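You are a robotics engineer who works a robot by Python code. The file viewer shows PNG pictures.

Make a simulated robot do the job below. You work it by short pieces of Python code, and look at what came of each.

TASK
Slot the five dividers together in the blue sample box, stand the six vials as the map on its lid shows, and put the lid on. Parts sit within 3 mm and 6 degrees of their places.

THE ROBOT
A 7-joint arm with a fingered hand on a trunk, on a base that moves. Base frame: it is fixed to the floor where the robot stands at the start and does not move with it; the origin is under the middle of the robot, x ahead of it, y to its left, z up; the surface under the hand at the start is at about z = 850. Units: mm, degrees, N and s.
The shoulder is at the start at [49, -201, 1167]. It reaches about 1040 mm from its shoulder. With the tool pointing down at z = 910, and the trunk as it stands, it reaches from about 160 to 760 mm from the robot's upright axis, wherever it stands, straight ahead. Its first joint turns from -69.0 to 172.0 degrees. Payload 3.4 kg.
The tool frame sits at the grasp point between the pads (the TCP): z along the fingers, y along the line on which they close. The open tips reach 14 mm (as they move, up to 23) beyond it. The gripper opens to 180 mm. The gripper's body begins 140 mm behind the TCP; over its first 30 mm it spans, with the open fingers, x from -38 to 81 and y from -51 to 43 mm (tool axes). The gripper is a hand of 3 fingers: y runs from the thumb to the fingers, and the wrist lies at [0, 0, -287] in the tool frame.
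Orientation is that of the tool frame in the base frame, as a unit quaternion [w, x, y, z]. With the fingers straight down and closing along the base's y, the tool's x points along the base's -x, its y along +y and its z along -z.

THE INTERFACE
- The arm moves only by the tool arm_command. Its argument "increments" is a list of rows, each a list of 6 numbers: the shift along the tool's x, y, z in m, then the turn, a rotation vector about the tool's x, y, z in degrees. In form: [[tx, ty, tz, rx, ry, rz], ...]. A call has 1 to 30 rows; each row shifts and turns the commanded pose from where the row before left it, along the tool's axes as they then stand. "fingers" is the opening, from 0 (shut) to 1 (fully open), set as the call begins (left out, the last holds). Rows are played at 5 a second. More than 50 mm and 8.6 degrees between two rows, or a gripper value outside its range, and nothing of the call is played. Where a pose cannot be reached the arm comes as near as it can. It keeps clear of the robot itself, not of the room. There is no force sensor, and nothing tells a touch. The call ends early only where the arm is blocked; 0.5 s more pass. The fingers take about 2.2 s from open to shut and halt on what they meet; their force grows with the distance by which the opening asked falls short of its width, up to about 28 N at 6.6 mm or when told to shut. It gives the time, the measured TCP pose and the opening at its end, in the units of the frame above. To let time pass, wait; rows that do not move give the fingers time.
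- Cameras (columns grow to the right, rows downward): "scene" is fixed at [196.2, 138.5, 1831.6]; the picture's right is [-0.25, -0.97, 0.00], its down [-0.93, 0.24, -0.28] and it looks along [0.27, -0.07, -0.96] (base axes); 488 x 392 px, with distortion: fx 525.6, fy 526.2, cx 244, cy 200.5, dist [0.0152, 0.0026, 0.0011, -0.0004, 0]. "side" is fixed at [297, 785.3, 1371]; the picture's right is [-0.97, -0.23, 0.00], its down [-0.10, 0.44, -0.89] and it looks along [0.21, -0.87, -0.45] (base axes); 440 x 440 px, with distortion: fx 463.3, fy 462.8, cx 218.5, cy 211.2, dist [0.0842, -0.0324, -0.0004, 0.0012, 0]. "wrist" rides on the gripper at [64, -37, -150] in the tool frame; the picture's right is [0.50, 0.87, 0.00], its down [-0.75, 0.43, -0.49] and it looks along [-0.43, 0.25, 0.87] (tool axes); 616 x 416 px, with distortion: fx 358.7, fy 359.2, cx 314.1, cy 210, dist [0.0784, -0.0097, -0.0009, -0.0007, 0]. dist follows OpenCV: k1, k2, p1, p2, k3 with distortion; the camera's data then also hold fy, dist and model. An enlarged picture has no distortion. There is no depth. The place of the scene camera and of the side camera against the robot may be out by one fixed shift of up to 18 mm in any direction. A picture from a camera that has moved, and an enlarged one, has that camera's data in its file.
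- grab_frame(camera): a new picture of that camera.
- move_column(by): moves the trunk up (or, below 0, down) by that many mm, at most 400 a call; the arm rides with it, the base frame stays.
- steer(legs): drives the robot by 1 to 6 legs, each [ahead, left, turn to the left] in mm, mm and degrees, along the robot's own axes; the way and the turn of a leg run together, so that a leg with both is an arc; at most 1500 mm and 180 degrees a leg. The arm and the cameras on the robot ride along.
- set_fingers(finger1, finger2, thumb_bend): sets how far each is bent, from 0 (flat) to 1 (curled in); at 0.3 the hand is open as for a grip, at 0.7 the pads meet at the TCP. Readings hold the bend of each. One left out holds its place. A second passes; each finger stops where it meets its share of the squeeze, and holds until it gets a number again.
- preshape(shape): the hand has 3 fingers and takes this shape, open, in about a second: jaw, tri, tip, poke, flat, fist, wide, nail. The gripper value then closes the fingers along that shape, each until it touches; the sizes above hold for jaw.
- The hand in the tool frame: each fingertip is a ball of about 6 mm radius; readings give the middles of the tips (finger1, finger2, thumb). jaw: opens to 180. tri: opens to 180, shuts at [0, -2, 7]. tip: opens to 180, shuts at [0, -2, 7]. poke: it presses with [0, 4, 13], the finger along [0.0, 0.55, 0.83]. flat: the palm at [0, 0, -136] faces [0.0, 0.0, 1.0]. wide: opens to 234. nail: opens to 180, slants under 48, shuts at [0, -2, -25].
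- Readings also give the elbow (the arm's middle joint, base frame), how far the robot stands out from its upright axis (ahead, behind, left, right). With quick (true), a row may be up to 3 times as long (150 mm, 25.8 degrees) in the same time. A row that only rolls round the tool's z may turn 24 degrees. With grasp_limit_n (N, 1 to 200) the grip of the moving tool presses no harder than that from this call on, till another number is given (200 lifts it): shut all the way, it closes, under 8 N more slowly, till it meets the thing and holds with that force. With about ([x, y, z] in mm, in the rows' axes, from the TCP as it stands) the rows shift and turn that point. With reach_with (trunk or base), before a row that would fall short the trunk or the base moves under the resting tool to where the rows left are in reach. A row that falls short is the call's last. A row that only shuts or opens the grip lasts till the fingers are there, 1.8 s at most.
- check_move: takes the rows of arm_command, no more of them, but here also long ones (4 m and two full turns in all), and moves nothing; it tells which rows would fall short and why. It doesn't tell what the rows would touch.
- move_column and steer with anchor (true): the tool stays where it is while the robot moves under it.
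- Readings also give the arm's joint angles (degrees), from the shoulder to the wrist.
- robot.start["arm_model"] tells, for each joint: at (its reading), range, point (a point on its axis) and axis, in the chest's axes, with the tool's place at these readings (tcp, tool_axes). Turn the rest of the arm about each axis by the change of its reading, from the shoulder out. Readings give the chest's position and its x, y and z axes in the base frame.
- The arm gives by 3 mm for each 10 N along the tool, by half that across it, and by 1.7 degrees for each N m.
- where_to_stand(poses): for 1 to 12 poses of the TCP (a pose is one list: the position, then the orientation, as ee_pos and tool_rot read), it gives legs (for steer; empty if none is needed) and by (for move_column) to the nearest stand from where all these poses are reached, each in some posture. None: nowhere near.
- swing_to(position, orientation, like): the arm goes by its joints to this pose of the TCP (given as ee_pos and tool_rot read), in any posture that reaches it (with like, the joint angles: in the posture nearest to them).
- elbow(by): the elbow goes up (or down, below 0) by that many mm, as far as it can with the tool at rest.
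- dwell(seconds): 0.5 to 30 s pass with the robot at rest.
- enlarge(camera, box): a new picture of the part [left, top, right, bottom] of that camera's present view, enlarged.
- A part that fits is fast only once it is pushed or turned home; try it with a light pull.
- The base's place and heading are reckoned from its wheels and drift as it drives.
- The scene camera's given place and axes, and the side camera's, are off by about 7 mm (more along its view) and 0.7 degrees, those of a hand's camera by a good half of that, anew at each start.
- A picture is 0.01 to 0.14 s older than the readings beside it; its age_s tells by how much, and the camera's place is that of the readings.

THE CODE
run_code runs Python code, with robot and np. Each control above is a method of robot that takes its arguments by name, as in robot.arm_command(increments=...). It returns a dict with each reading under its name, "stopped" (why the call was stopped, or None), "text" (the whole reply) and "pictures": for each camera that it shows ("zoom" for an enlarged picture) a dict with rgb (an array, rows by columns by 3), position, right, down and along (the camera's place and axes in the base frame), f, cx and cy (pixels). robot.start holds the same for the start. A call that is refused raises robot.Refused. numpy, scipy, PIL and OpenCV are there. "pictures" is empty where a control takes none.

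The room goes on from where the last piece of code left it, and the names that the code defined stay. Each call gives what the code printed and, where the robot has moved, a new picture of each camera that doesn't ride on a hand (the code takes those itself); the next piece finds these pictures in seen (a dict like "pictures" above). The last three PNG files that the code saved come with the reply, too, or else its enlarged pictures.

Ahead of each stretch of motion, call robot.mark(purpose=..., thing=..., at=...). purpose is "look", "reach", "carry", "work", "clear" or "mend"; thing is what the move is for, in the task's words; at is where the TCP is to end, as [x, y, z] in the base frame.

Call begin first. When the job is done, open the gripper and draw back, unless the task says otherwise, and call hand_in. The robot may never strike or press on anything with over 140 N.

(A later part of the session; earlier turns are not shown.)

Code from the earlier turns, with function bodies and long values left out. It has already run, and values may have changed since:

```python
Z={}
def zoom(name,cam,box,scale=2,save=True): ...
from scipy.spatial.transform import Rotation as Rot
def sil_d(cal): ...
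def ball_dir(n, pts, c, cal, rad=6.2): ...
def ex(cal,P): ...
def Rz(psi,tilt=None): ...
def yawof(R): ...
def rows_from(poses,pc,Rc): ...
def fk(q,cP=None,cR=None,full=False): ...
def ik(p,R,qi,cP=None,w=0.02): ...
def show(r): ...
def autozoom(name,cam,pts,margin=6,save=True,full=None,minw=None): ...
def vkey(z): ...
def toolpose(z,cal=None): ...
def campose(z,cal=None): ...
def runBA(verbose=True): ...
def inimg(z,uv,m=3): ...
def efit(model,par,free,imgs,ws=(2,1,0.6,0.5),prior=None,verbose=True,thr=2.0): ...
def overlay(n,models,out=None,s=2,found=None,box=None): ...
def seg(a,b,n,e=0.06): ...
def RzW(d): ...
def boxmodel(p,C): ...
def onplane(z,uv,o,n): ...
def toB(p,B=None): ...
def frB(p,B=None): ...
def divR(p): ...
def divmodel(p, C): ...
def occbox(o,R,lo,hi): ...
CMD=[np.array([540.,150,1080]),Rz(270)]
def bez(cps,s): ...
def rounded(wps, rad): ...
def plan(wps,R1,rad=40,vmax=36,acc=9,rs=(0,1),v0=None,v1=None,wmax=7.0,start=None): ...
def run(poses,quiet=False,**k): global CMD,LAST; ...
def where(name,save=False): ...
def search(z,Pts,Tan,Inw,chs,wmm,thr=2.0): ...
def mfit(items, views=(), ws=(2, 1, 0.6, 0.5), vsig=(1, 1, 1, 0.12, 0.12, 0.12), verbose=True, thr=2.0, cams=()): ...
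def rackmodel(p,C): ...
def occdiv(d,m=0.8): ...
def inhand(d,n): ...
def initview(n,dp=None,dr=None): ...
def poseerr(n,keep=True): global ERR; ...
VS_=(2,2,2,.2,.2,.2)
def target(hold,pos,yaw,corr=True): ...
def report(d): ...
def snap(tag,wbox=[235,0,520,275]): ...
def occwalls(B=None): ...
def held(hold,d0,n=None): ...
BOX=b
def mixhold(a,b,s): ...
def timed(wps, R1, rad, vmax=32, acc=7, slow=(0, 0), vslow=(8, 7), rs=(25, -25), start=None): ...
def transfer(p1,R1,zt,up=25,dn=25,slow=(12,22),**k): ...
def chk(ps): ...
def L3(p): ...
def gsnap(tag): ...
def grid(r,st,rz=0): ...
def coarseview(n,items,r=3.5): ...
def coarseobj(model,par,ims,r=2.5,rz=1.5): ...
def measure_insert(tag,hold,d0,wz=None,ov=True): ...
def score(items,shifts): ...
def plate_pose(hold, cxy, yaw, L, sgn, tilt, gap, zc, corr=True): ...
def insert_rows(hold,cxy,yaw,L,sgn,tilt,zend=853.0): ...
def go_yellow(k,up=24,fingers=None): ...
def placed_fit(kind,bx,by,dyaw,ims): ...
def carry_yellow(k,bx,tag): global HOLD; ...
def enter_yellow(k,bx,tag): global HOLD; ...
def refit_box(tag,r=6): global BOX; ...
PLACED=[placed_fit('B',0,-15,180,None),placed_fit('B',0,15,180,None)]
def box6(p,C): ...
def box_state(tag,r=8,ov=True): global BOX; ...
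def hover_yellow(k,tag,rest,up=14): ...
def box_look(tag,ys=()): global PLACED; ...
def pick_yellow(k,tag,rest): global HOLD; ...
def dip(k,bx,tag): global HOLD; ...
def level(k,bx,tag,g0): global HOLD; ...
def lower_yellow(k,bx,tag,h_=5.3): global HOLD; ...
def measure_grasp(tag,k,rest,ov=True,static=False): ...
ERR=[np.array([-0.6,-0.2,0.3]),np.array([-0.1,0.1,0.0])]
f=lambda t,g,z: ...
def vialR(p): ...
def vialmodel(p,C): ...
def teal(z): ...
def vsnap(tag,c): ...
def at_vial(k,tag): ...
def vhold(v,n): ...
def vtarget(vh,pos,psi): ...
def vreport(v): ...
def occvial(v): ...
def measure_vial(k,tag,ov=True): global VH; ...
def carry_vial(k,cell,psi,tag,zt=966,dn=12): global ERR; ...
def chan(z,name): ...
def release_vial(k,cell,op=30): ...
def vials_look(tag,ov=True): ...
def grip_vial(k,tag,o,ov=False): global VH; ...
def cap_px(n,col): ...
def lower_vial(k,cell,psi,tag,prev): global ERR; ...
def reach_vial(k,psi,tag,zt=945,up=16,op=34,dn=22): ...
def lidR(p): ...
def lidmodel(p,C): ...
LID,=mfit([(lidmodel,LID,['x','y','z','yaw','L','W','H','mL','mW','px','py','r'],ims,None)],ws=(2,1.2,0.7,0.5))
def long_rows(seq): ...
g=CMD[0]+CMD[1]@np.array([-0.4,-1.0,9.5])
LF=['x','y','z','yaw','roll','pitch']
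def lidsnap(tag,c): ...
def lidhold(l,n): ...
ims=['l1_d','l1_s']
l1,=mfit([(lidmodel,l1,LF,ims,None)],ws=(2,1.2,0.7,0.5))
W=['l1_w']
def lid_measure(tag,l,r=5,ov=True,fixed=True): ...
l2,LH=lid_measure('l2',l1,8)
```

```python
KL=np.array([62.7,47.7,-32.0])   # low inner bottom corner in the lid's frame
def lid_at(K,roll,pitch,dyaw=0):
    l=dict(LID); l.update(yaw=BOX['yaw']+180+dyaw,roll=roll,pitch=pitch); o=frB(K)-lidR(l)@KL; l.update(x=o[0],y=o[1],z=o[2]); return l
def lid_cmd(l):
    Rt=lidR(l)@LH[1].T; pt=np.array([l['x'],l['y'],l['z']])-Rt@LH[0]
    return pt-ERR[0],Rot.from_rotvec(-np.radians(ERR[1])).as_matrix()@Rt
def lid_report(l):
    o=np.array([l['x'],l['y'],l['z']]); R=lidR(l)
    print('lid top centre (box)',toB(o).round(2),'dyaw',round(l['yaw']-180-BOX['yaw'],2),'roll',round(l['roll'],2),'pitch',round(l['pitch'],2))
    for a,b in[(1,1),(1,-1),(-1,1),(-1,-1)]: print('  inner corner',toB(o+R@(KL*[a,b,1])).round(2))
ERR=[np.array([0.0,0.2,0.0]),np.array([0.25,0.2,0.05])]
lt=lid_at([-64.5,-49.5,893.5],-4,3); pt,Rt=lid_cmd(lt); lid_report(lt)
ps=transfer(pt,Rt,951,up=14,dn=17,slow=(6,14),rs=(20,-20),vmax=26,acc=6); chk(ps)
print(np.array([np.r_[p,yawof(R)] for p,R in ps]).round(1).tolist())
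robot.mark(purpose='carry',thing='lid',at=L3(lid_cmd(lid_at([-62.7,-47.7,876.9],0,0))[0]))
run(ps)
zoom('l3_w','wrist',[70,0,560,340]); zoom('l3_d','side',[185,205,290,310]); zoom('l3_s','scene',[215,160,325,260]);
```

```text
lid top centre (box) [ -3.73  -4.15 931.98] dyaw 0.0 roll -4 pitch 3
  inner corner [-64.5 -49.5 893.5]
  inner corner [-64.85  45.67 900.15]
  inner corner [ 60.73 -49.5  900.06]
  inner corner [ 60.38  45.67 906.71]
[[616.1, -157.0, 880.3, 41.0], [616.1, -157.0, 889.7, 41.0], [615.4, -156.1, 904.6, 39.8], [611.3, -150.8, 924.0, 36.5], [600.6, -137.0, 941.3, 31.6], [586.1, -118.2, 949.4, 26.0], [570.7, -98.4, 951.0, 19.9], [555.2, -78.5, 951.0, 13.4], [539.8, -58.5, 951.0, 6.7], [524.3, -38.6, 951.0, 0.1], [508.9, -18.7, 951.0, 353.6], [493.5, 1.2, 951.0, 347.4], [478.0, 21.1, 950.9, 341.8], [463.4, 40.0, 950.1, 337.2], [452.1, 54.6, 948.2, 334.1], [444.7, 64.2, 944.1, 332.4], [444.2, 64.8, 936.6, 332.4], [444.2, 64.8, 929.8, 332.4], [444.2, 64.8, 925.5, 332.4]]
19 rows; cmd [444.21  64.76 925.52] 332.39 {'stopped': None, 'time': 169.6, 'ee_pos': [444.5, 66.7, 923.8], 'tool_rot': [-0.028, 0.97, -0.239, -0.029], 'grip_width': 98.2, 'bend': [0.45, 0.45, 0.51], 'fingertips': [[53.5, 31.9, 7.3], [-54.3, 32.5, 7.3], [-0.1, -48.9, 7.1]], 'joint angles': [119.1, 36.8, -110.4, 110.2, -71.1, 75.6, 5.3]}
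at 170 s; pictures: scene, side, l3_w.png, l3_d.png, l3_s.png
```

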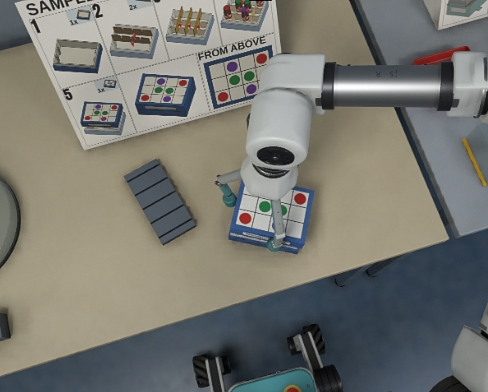

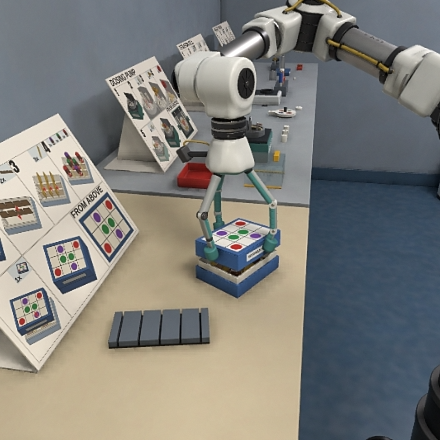

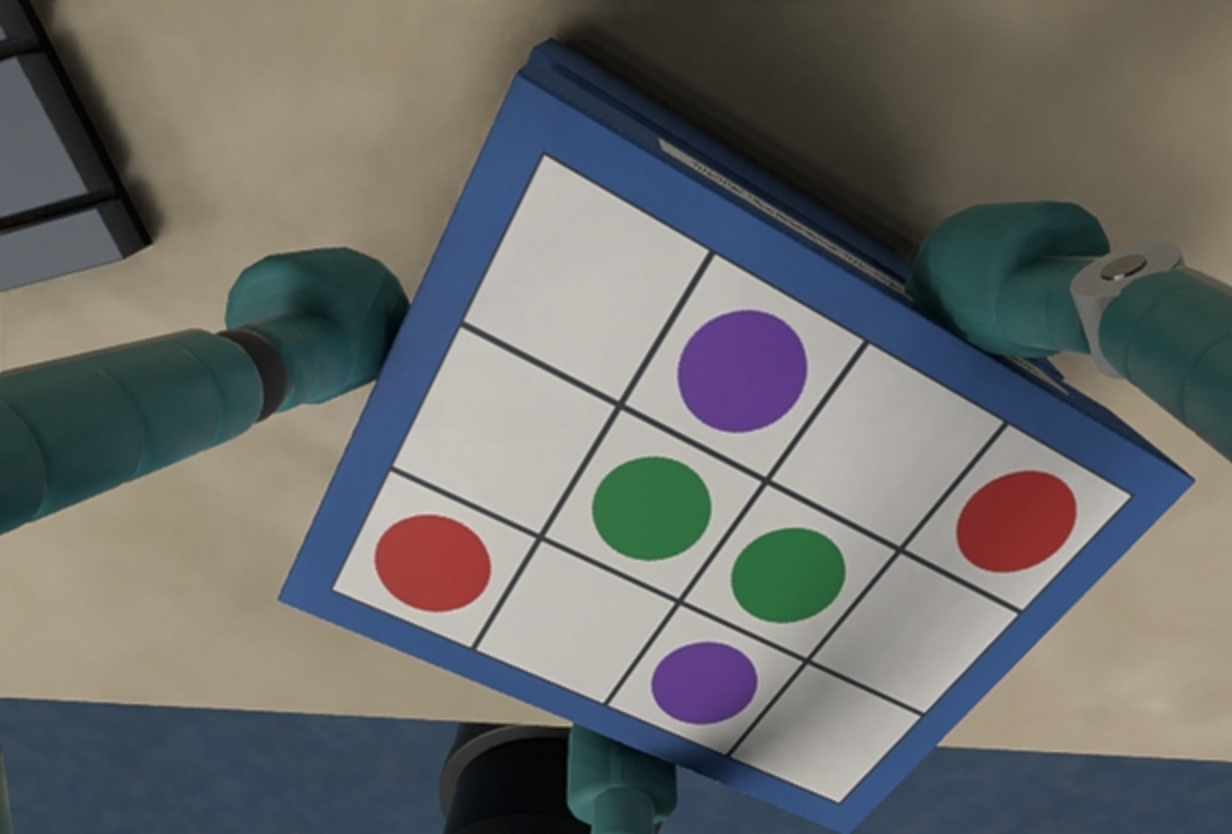

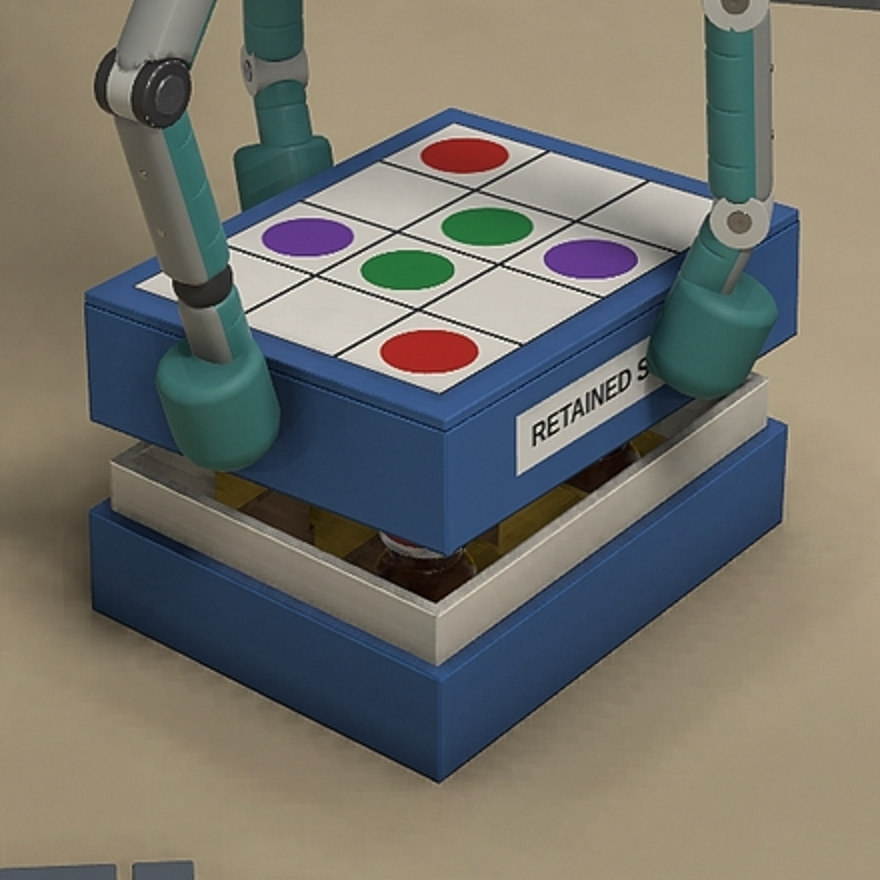

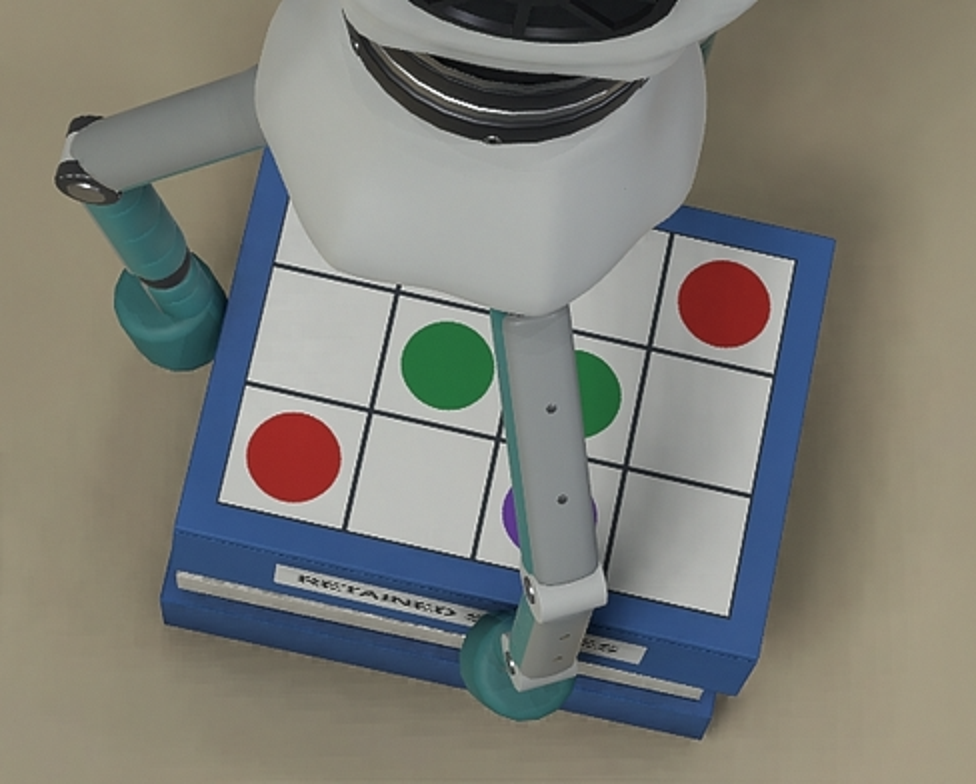

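```python
def rayhit(Pw,C,o,R,lo,hi):
    a=(Pw-o)@R; d=(C-Pw)@R
    with np.errstate(divide='ignore',invalid='ignore'):
        t1=(np.array(lo)-a)/d; t2=(np.array(hi)-a)/d
    tn=np.minimum(t1,t2).max(1); tf=np.maximum(t1,t2).min(1); return (tf>np.maximum(tn,0))&(tn<1)
def occlid(l,m=0.8):
    o=np.array([l['x'],l['y'],l['z']]); R=lidR(l); return lambda Pw,C: rayhit(Pw,C,o,R,[-l['L']-m,-l['W']-m,-l['H']-m],[l['L']+m,l['W']+m,m])
def occhand(p,R):
    return lambda Pw,C: rayhit(Pw,C,p,R,[-48,-48,-330],[48,48,-130])
def boxo(p,C):
    Pt,T,I,ch,v=boxmodel(p,C)
    if C is not None:
        for oc in p.get('occ',[]): v=v&~oc(Pt,C)
    return Pt,T,I,ch,v
def lid_state(tag,l0,new=True,ov=True,bottom=True):
    global BOX,LH
    if new: zoom(tag+'_w','wrist',[70,0,560,340],save=False); zoom(tag+'_d','side',[185,205,290,310],save=False); zoom(tag+'_s','scene',[215,160,325,260],save=False)
    ims=[tag+'_d',tag+'_s']; l=dict(l0); l['occ']=[occhand(*CMD)]; l['bottom']=bottom
    l=coarseobj(lidmodel,l,ims,4,3); l,=mfit([(lidmodel,l,LF,ims,None)],ws=(2.5,1.5,1,0.6,0.5))
    b=dict(BOX); b['occ']=[occlid(l),occhand(*CMD)]; b=coarseobj(boxo,b,ims,3,0); b,=mfit([(boxo,b,['x','y','yaw'],ims,None)],ws=(1.5,1,0.6,0.5))
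    BOX=dict(b); BOX.pop('occ')
    W=[tag+'_w']; lw=dict(l); lw['occ']=[]; lw['bottom']=False; initview(W[0]); coarseview(W[0],[(lidmodel,lw,W)]); mfit([(lidmodel,lw,[],W,None)],views=W,ws=(1.5,1,0.6,0.5),vsig=VS_); poseerr(W[0]); LH=lidhold(l,W[0])
    lid_report(l)
    if ov:
        overlay(W[0],[(lidmodel,lw)])
        for n in ims: overlay(n,[(lidmodel,l),(boxo,b)])
    l.pop('occ'); return l
l3=lid_state('l3',lt,new=False)
```

```text
{'x': 435.03, 'y': 47.82, 'z': 931.28, 'yaw': 243.08, 'roll': -4.14, 'pitch': 2.92} [('l3_d', 293, 0.14), ('l3_s', 187, 0.11)]
{'x': 434.05, 'y': 53.7, 'yaw': 63.01} [('l3_d', 213, 0.12), ('l3_s', 65, 0.12)]
{} [('l3_w', 308, 0.06)]
view [-0.32 -1.24  0.35 -0.05  0.17  0.28]
true tool [444.16  66.47 924.92] minus cmd [-0.05  1.71 -0.59] rot [0.28 0.4  0.19]
lid in tool [ 1.000e-02  2.048e+01 -7.220e+00] rot [ 0.53  0.03 -0.71]
lid top centre (box) [ -4.8   -3.54 931.28] dyaw 0.07 roll -4.14 pitch 2.92
  inner corner [-65.56 -48.87 892.76]
  inner corner [-66.02  46.28 899.65]
  inner corner [ 59.68 -48.72 899.16]
  inner corner [ 59.22  46.43 906.04]
at 170 s; pictures: l3_w_ov.png, l3_d_ov.png, l3_s_ov.png
```

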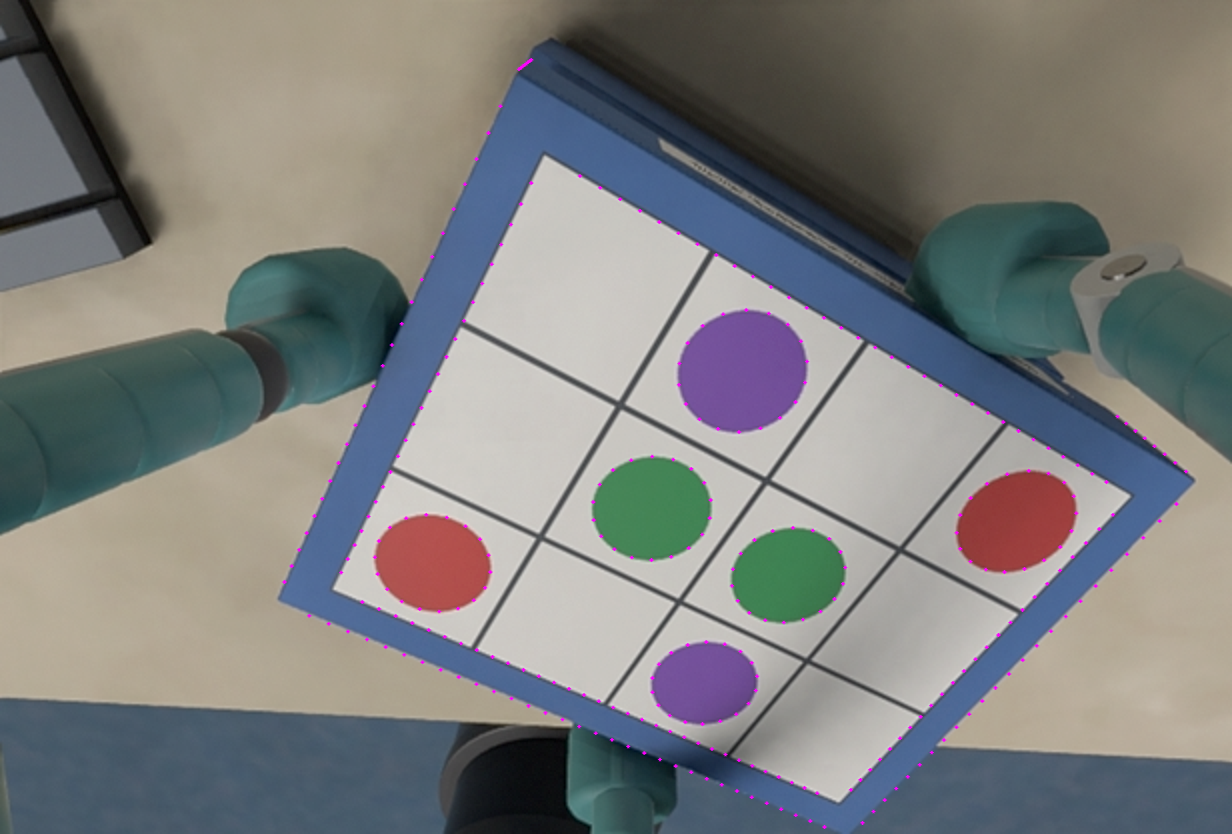

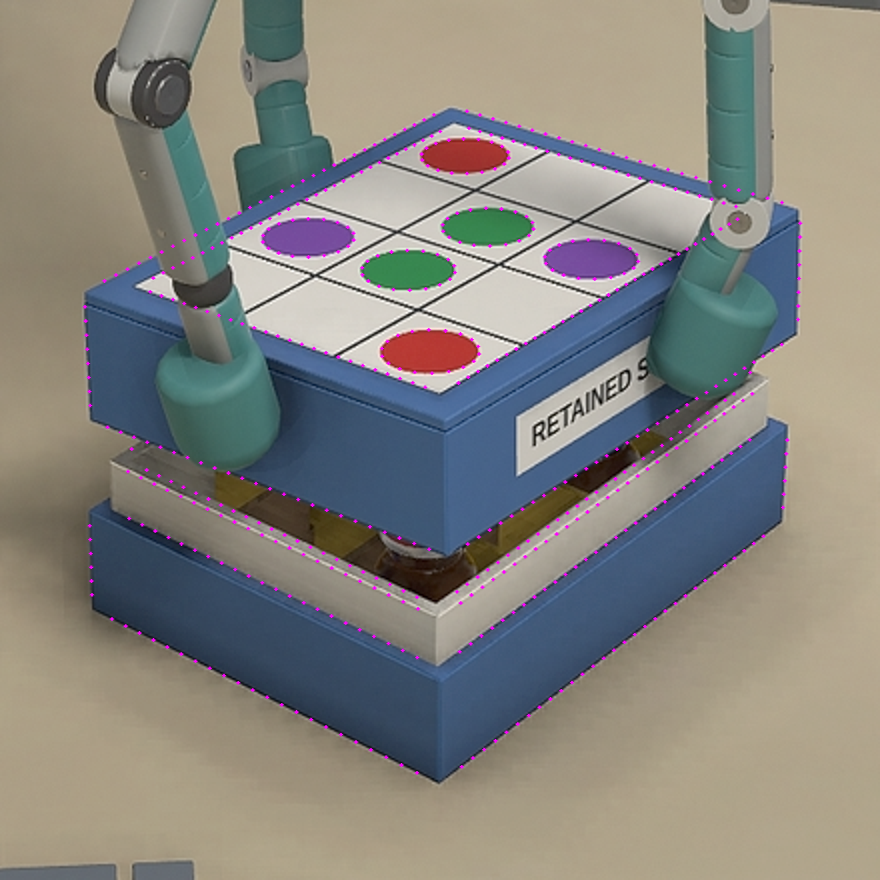

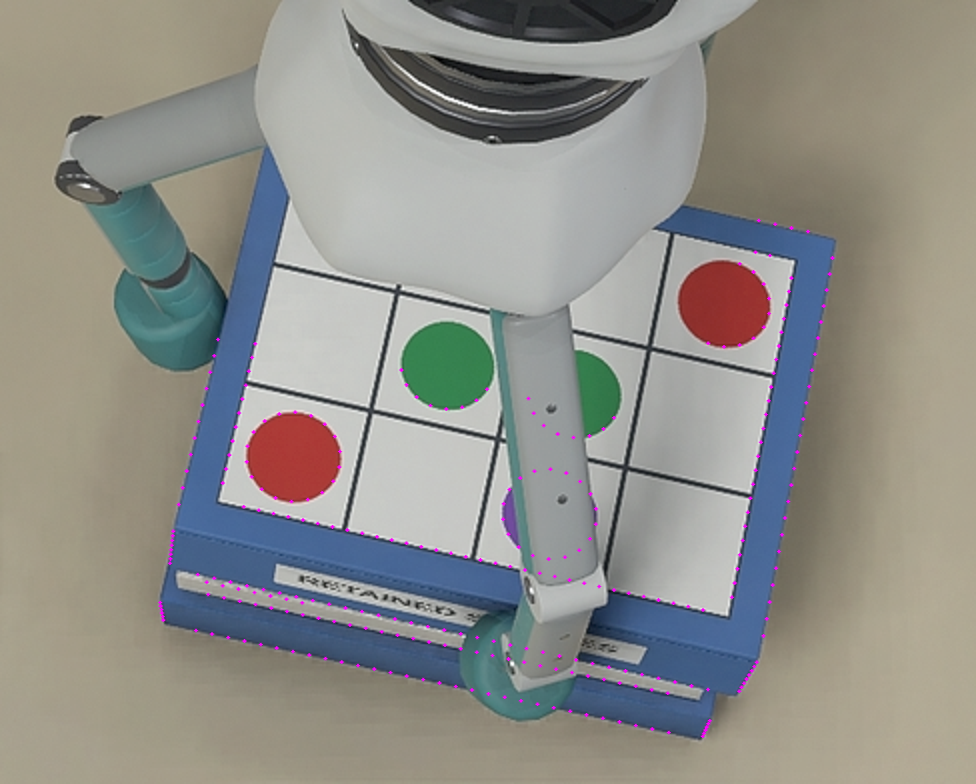

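```python
Ks=[(-65.2,-49.1,890.6),(-64.6,-49.1,887.6),(-63.6,-48.6,885.6),(-62.4,-47.6,885.2),(-61.4,-46.9,885.2)]
ls=[lid_at(K,-4.1,3) for K in Ks]; ps=[lid_cmd(l) for l in ls]; chk(ps)
run(ps)
l4=lid_state('l4',ls[-1])
```

```text
5 rows; cmd [444.42  69.33 918.03] 332.32 {'stopped': None, 'time': 170.9, 'ee_pos': [445.2, 70.0, 916.7], 'tool_rot': [-0.029, 0.97, -0.238, -0.025], 'grip_width': 98.2, 'bend': [0.45, 0.45, 0.51], 'fingertips': [[53.5, 31.9, 7.3], [-54.3, 32.5, 7.3], [-0.1, -48.9, 7.1]], 'joint angles': [118.4, 36.2, -110.6, 110.2, -72.3, 74.8, 6.1]}
{'x': 436.03, 'y': 51.03, 'z': 922.81, 'yaw': 243.09, 'roll': -3.68, 'pitch': 3.07} [('l4_d', 294, 0.12), ('l4_s', 187, 0.08)]
{'x': 434.02, 'y': 53.72, 'yaw': 63.04} [('l4_d', 146, 0.11), ('l4_s', 49, 0.1)]
{} [('l4_w', 307, 0.06)]
view [0.45 0.16 0.28 0.   0.14 0.08]
true tool [445.3   69.74 916.49] minus cmd [ 0.88  0.41 -1.54] rot [ 0.1  -0.02  0.31]
lid in tool [-0.04 20.59 -7.22] rot [ 0.57 -0.01 -0.64]
lid top centre (box) [ -1.49  -3.01 922.81] dyaw 0.05 roll -3.68 pitch 3.07
  inner corner [-62.19 -48.6  884.51]
  inner corner [-62.6   46.6  890.62]
  inner corner [ 63.03 -48.5  891.22]
  inner corner [ 62.62  46.7  897.33]
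at 171 s; pictures: scene, side, l4_w_ov.png, l4_d_ov.png, l4_s_ov.png
```

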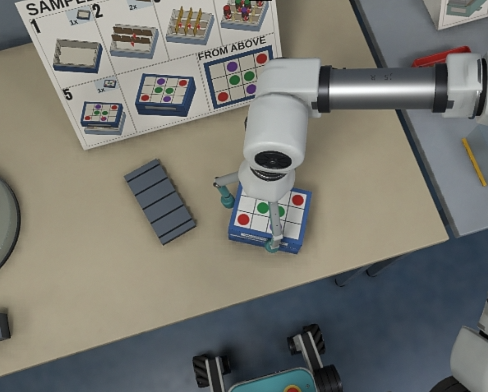

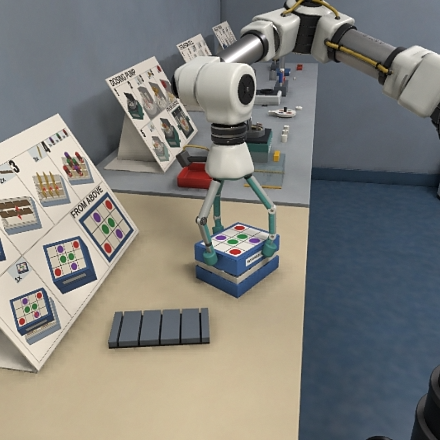

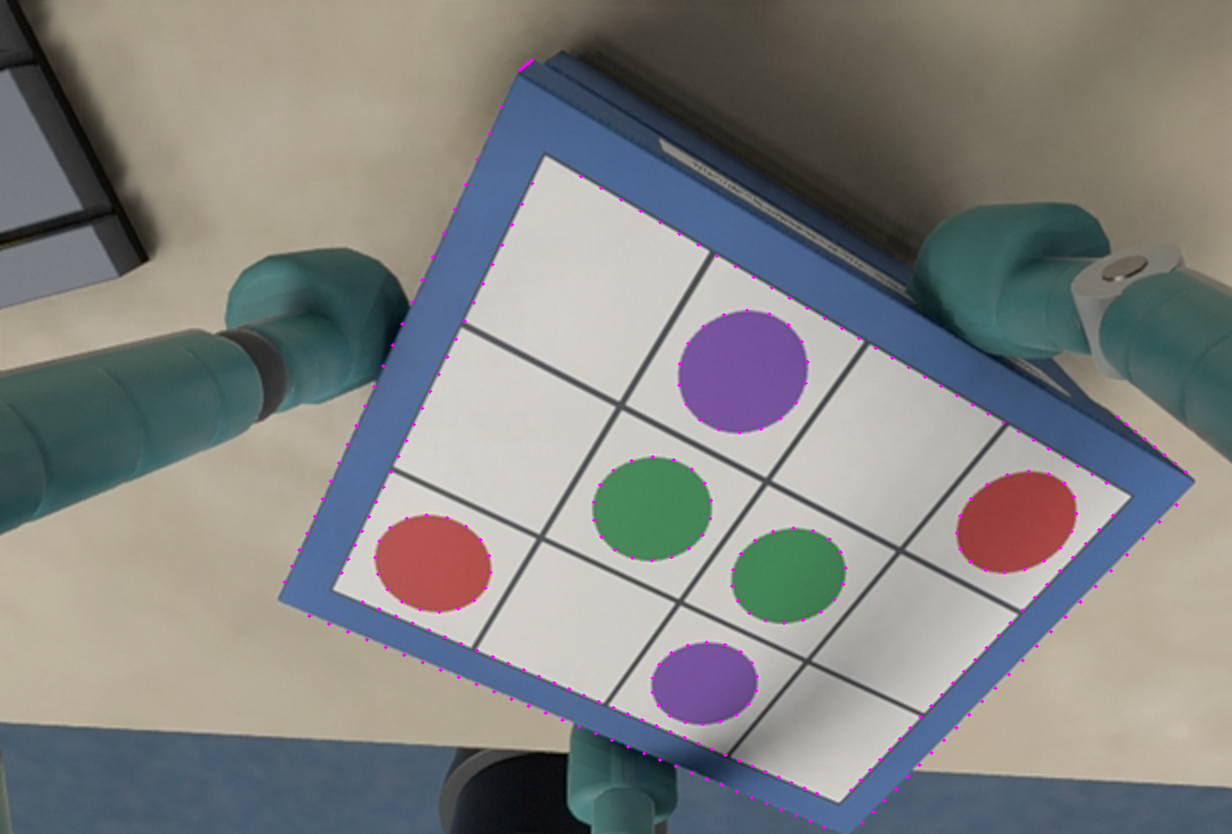

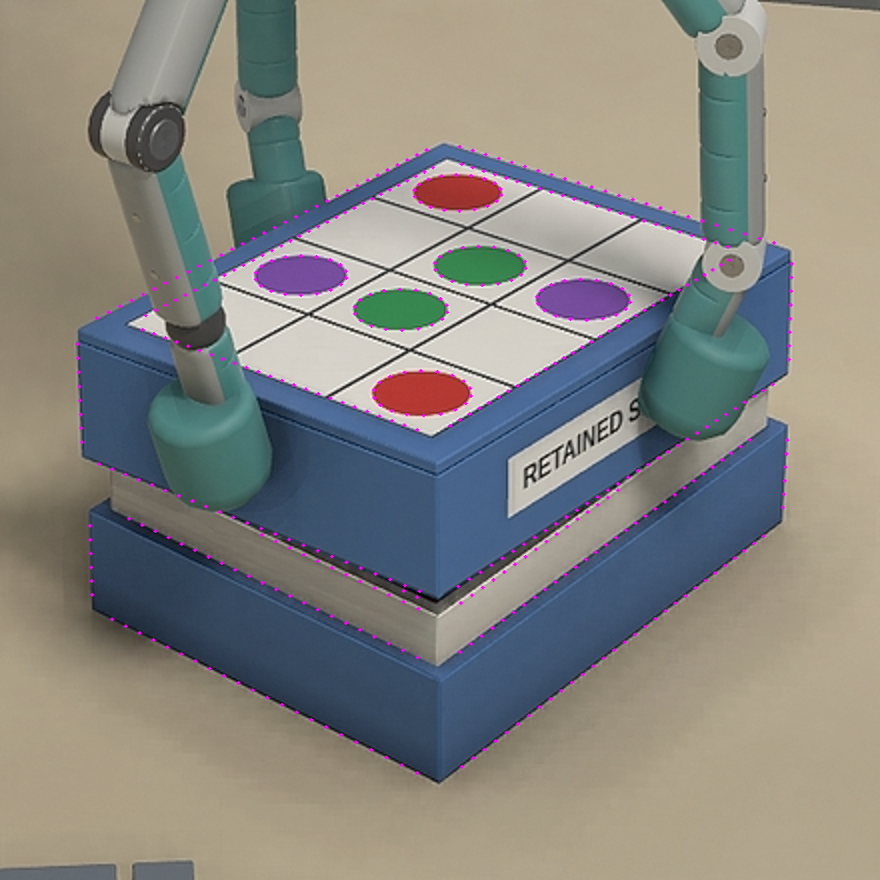

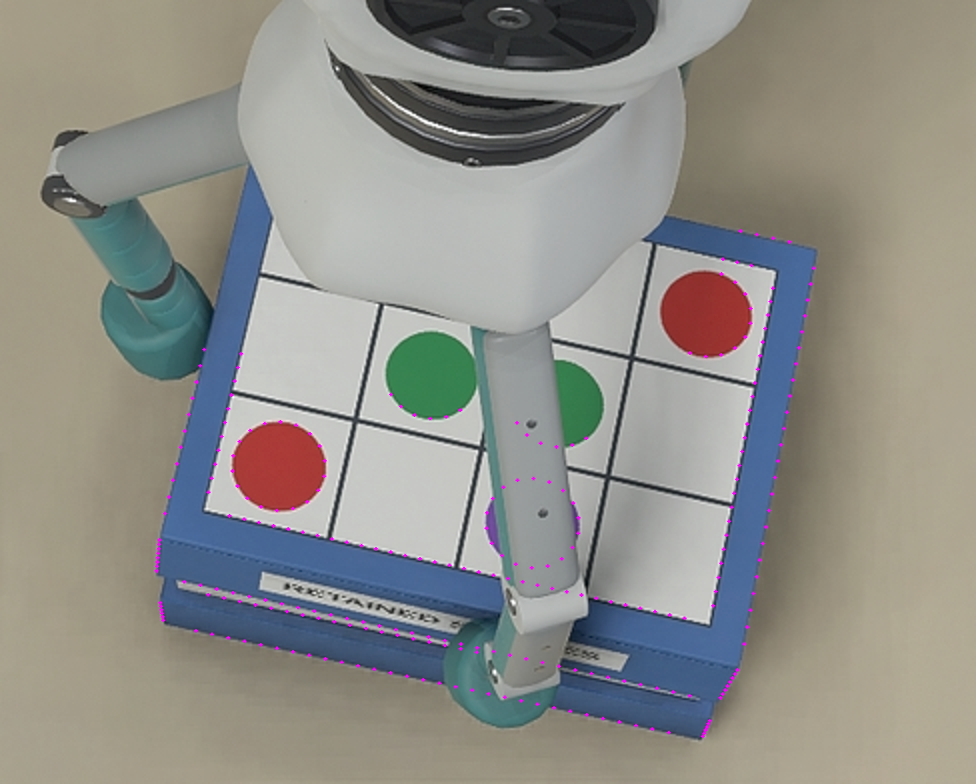

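```python
seq=[((-62.2,-47.6,885.0),1),((-62.2,-47.0,885.0),0.95),((-62.2,-47.0,885.0),0.78),((-62.2,-47.0,884.9),0.58),((-62.2,-47.0,884.8),0.38),((-62.2,-47.1,884.7),0.18),((-62.3,-47.2,884.5),0.)]
ls=[lid_at(K,-3.68*f,3.07*f) for K,f in seq]; ps=[lid_cmd(l) for l in ls]; chk(ps)
run(ps)
l5=lid_state('l5',ls[-1])
```

```text
7 rows; cmd [442.42  72.06 910.62] 332.09 {'stopped': None, 'time': 172.8, 'ee_pos': [443.1, 71.9, 908.6], 'tool_rot': [0.004, 0.97, -0.242, -0.001], 'grip_width': 98.2, 'bend': [0.45, 0.45, 0.51], 'fingertips': [[53.5, 31.9, 7.3], [-54.3, 32.5, 7.3], [0.5, -48.2, 7.3]], 'joint angles': [119.4, 32.3, -111.5, 110.7, -74.5, 76.1, 10.6]}
{'x': 432.78, 'y': 53.88, 'z': 917.17, 'yaw': 243.12, 'roll': -0.06, 'pitch': -0.12} [('l5_d', 293, 0.09), ('l5_s', 186, 0.1)]
{'x': 433.57, 'y': 54.15, 'yaw': 63.27} [('l5_d', 106, 0.09), ('l5_s', 35, 0.08)]
{} [('l5_w', 308, 0.06)]
view [ 0.04 -0.83  0.64  0.05  0.15  0.23]
true tool [442.39  72.56 909.8 ] minus cmd [-0.03  0.5  -0.82] rot [0.22 0.05 0.12]
lid in tool [ 0.19 21.07 -7.19] rot [ 0.38  0.05 -0.91]
lid top centre (box) [-6.0000e-01  5.8000e-01  9.1717e+02] dyaw -0.16 roll -0.06 pitch -0.12
  inner corner [-63.49 -46.91 885.25]
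  inner corner [-63.23  48.49 885.35]
  inner corner [ 61.91 -47.25 884.99]
  inner corner [ 62.17  48.15 885.09]
at 173 s; pictures: scene, side, l5_w_ov.png, l5_d_ov.png, l5_s_ov.png
```

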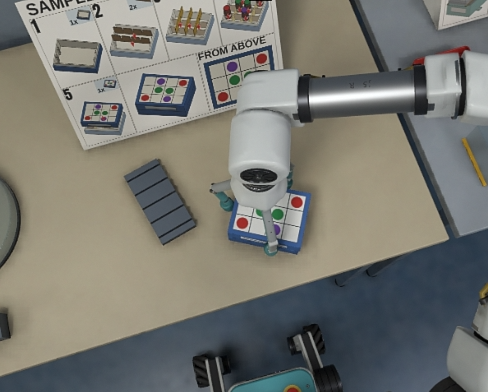

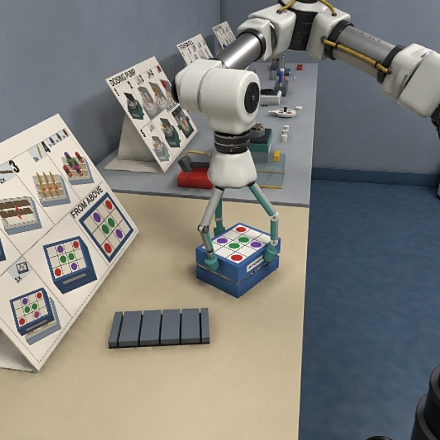

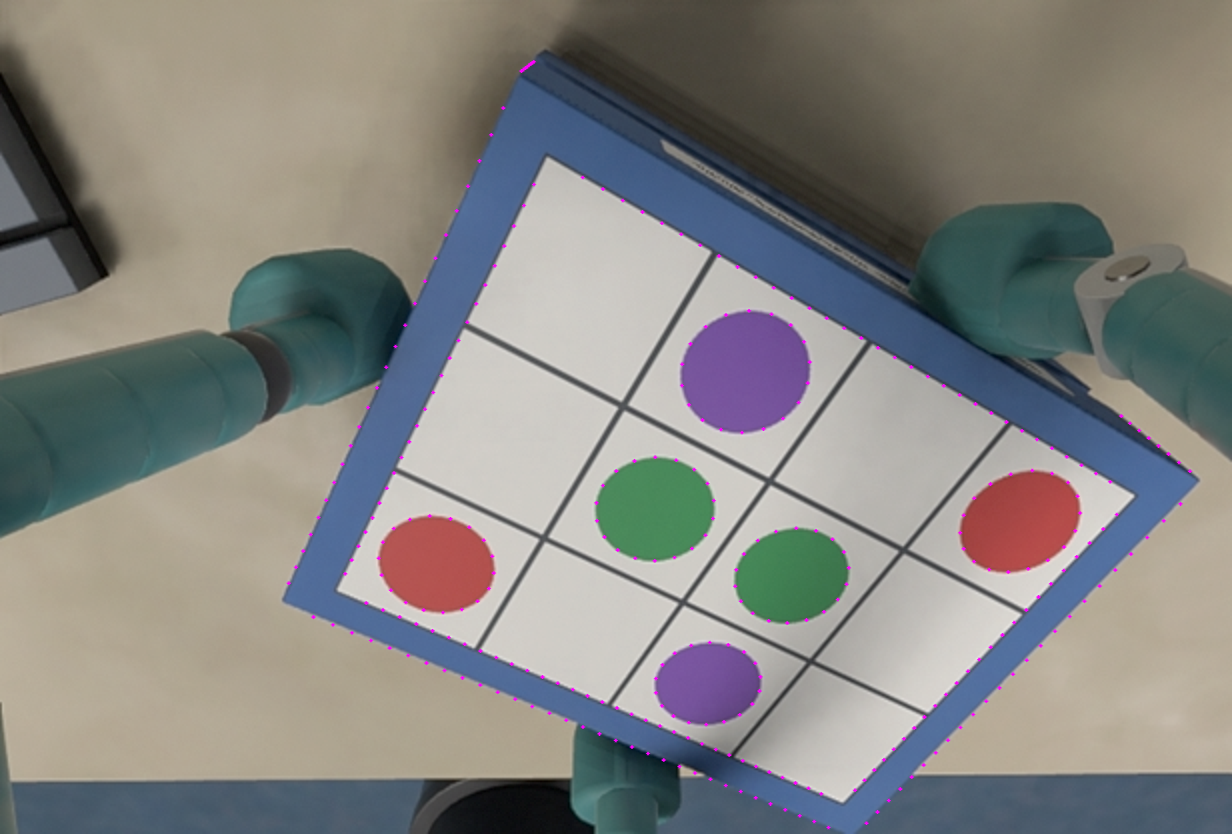

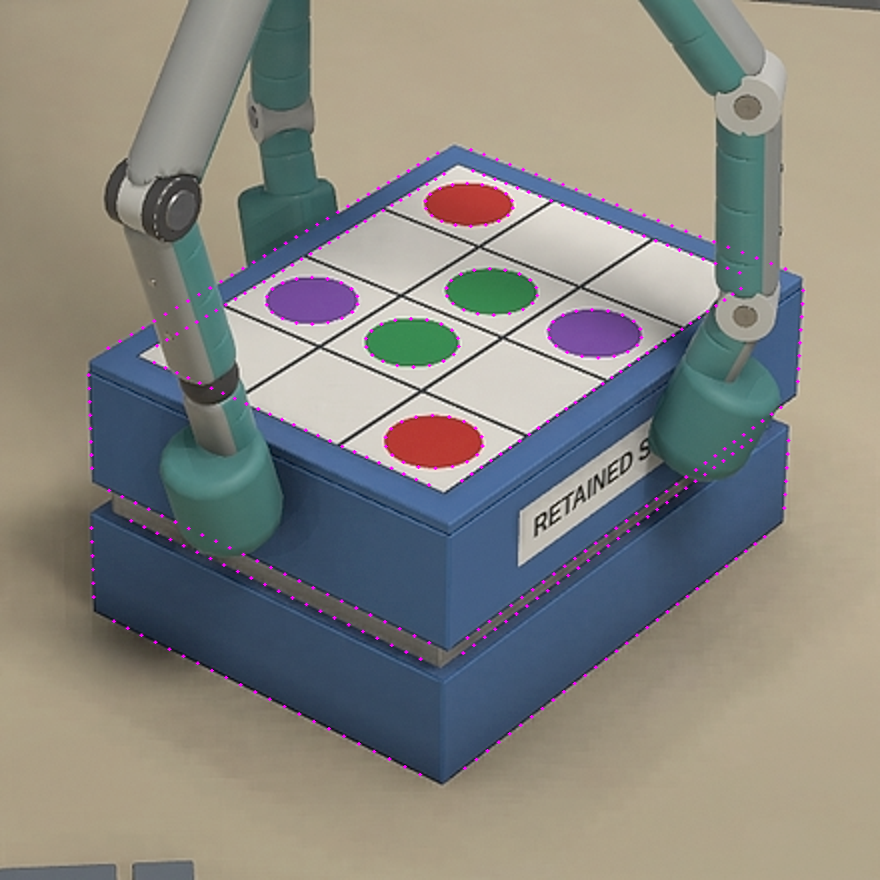

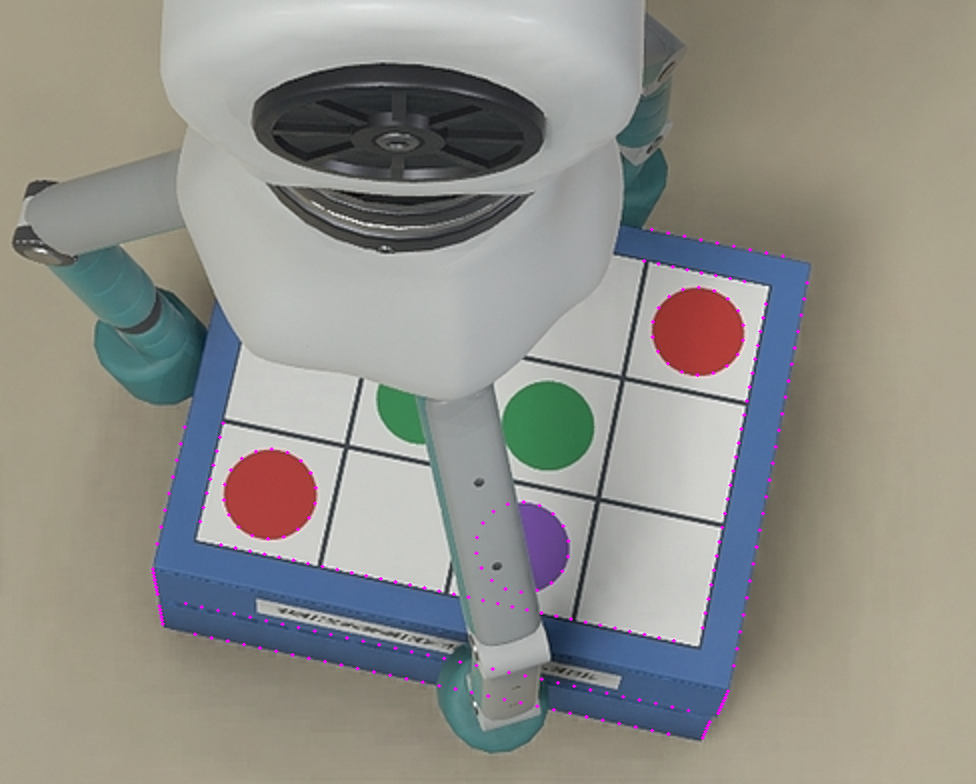

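```python
seq=[(-62.9,-47.5,883.2),(-62.7,-47.7,880.8),(-62.7,-47.7,878.6),(-62.7,-47.7,876.8),(-62.7,-47.7,875.2),(-62.7,-47.7,873.6),(-62.7,-47.7,872.0),(-62.7,-47.7,871.4),(-62.7,-47.7,871.4)]
ls=[lid_at(K,0,0) for K in seq]; ps=[lid_cmd(l) for l in ls]; chk(ps)
lseat=lid_at((-62.7,-47.7,876.9),0,0); SEAT=lid_cmd(lseat)
robot.mark(purpose='work',thing='lid',at=L3(SEAT[0]))
run(ps)
l6=lid_state('l6',lseat,bottom=False)
zoom('l6_z','side',[195,250,275,305]);
```

```text
9 rows; cmd [443.17  72.36 896.89] 332.25 {'stopped': None, 'time': 174.8, 'ee_pos': [442.8, 73.7, 900.2], 'tool_rot': [0.003, 0.97, -0.243, 0.0], 'grip_width': 97.9, 'bend': [0.45, 0.45, 0.51], 'fingertips': [[53.8, 33.9, 6.7], [-53.8, 33.0, 7.6], [0.5, -48.2, 7.3]], 'joint angles': [118.4, 32.0, -111.9, 110.5, -75.4, 75.4, 10.9]}
{'x': 433.03, 'y': 54.55, 'z': 908.74, 'yaw': 242.8, 'roll': -0.12, 'pitch': 0.04} [('l6_d', 255, 0.08), ('l6_s', 168, 0.13)]
{'x': 433.35, 'y': 54.38, 'yaw': 63.11} [('l6_d', 64, 0.03), ('l6_s', 33, 0.09)]
{} [('l6_w', 309, 0.06)]
view [-0.11  0.16  0.07 -0.05  0.07  0.12]
true tool [443.21  73.69 900.64] minus cmd [0.03 1.32 3.75] rot [ 0.14  0.17 -0.14]
lid in tool [-0.06 21.74 -7.9 ] rot [ 0.54 -0.   -0.7 ]
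lid top centre (box) [1.0000e-02 3.7000e-01 9.0874e+02] dyaw -0.31 roll -0.12 pitch 0.04
  inner corner [-62.93 -46.93 876.6 ]
  inner corner [-62.42  48.47 876.8 ]
  inner corner [ 62.47 -47.61 876.68]
  inner corner [ 62.98  47.79 876.88]
at 175 s; pictures: scene, side, l6_d_ov.png, l6_s_ov.png, l6_z.png
```

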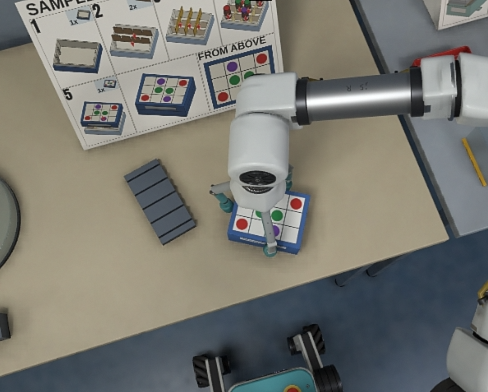

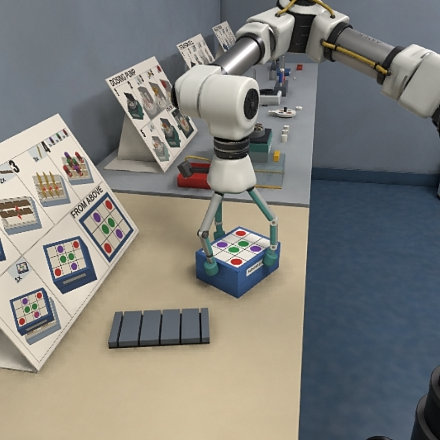

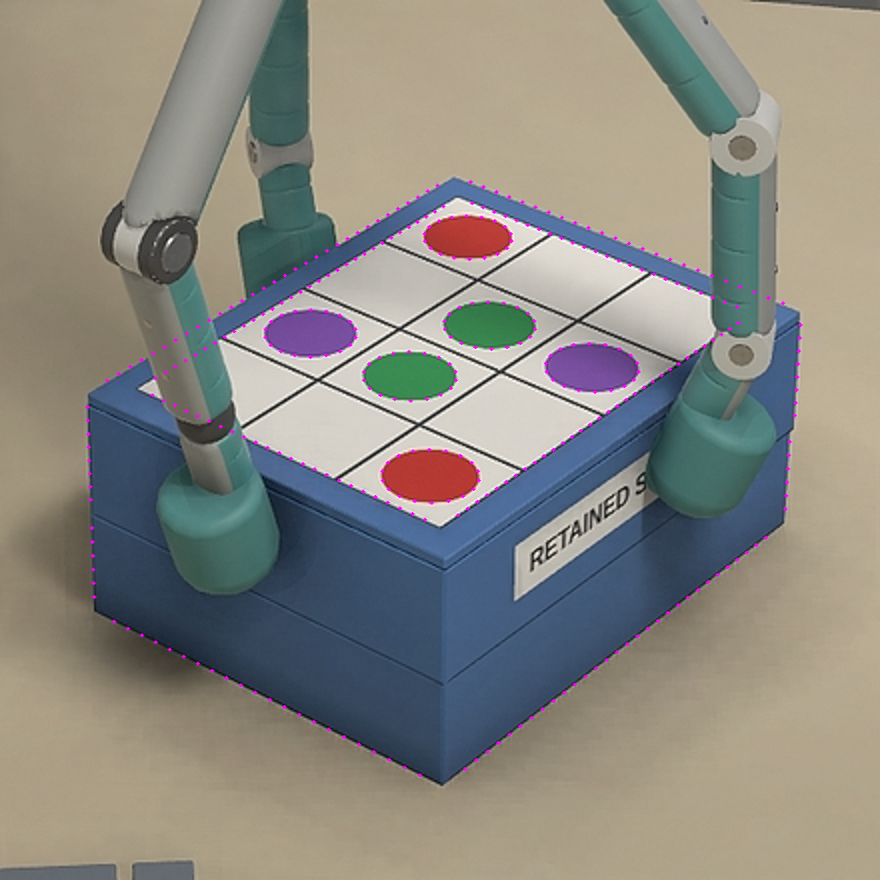

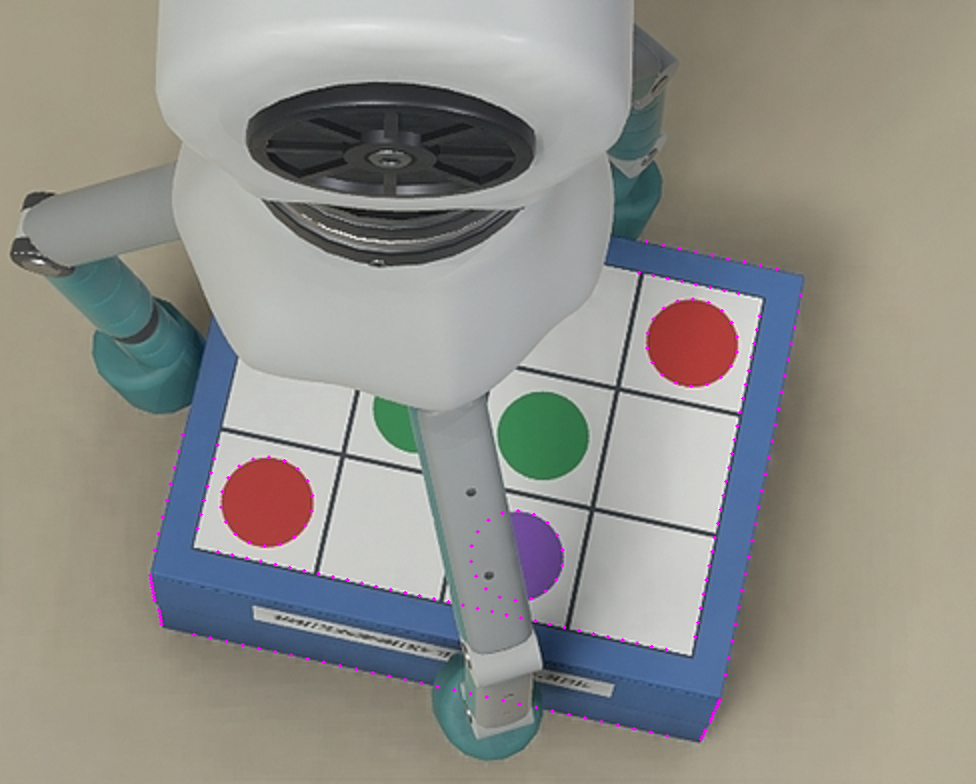

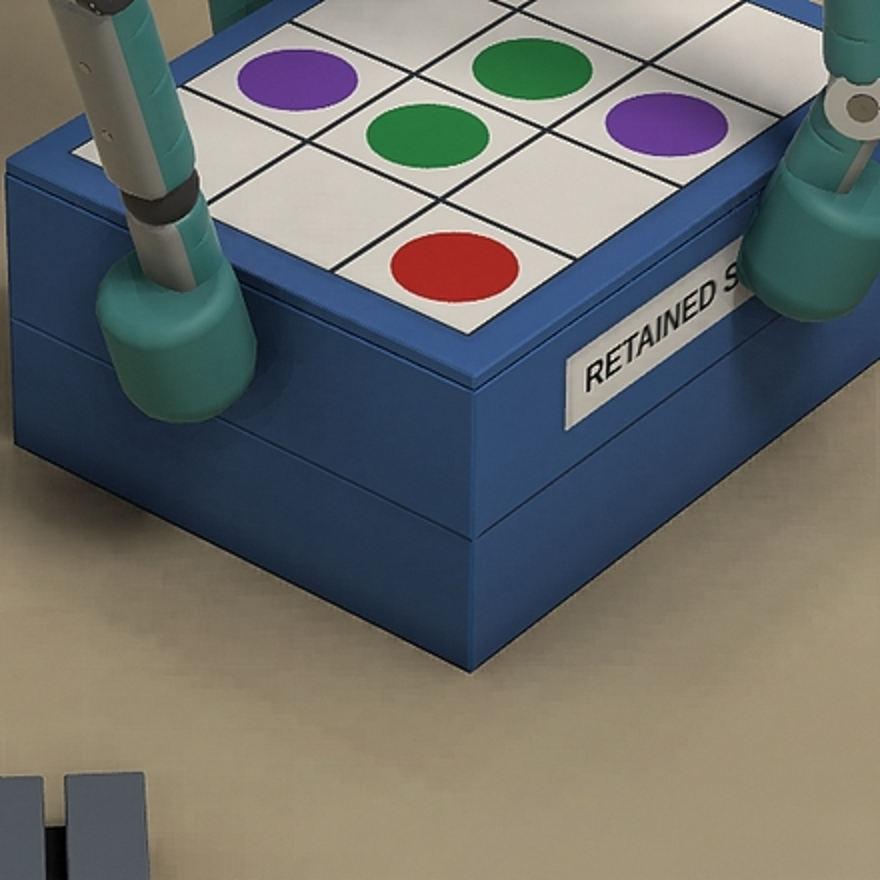

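```python
c=CMD[0].copy(); zs=SEAT[0][2]-0.7
robot.mark(purpose='work',thing='lid',at=L3([c[0],c[1],zs+3]))
run([(np.r_[c[:2],z],CMD[1]) for z in(c[2]+2.5,zs+0.5,zs+2,zs+3)])
l7=lid_state('l7',l6,bottom=False,ov=False)
zoom('l7_z','side',[190,225,285,305]);
```

```text
4 rows; cmd [443.17  72.36 904.69] 332.25 {'stopped': None, 'time': 176.0, 'ee_pos': [442.6, 72.2, 904.9], 'tool_rot': [0.004, 0.97, -0.243, -0.001], 'grip_width': 98.1, 'bend': [0.45, 0.45, 0.51], 'fingertips': [[53.8, 33.9, 6.7], [-53.8, 33.0, 7.6], [0.5, -48.2, 7.3]], 'joint angles': [118.7, 32.3, -111.6, 110.7, -75.1, 75.8, 10.8]}
{'x': 432.77, 'y': 53.62, 'z': 911.19, 'yaw': 242.8, 'roll': -0.18, 'pitch': -0.22} [('l7_d', 253, 0.08), ('l7_s', 169, 0.13)]
{'x': 433.08, 'y': 54.19, 'yaw': 62.96} [('l7_d', 64, 0.04), ('l7_s', 35, 0.08)]
{} [('l7_w', 311, 0.06)]
view [ 0.33 -0.25 -0.12  0.02  0.14  0.05]
true tool [442.82  72.57 903.77] minus cmd [-0.35  0.21 -0.92] rot [ 0.12  0.25 -0.15]
lid in tool [-0.04 21.53 -7.2 ] rot [ 0.34  0.   -0.7 ]
lid top centre (box) [-6.5000e-01  2.0000e-02  9.1119e+02] dyaw -0.16 roll -0.18 pitch -0.22
  inner corner [-63.61 -47.4  879.27]
  inner corner [-63.34  48.   879.57]
  inner corner [ 61.79 -47.76 878.8 ]
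  inner corner [ 62.06  47.64 879.1 ]
at 176 s; pictures: scene, side, l7_z.png
```

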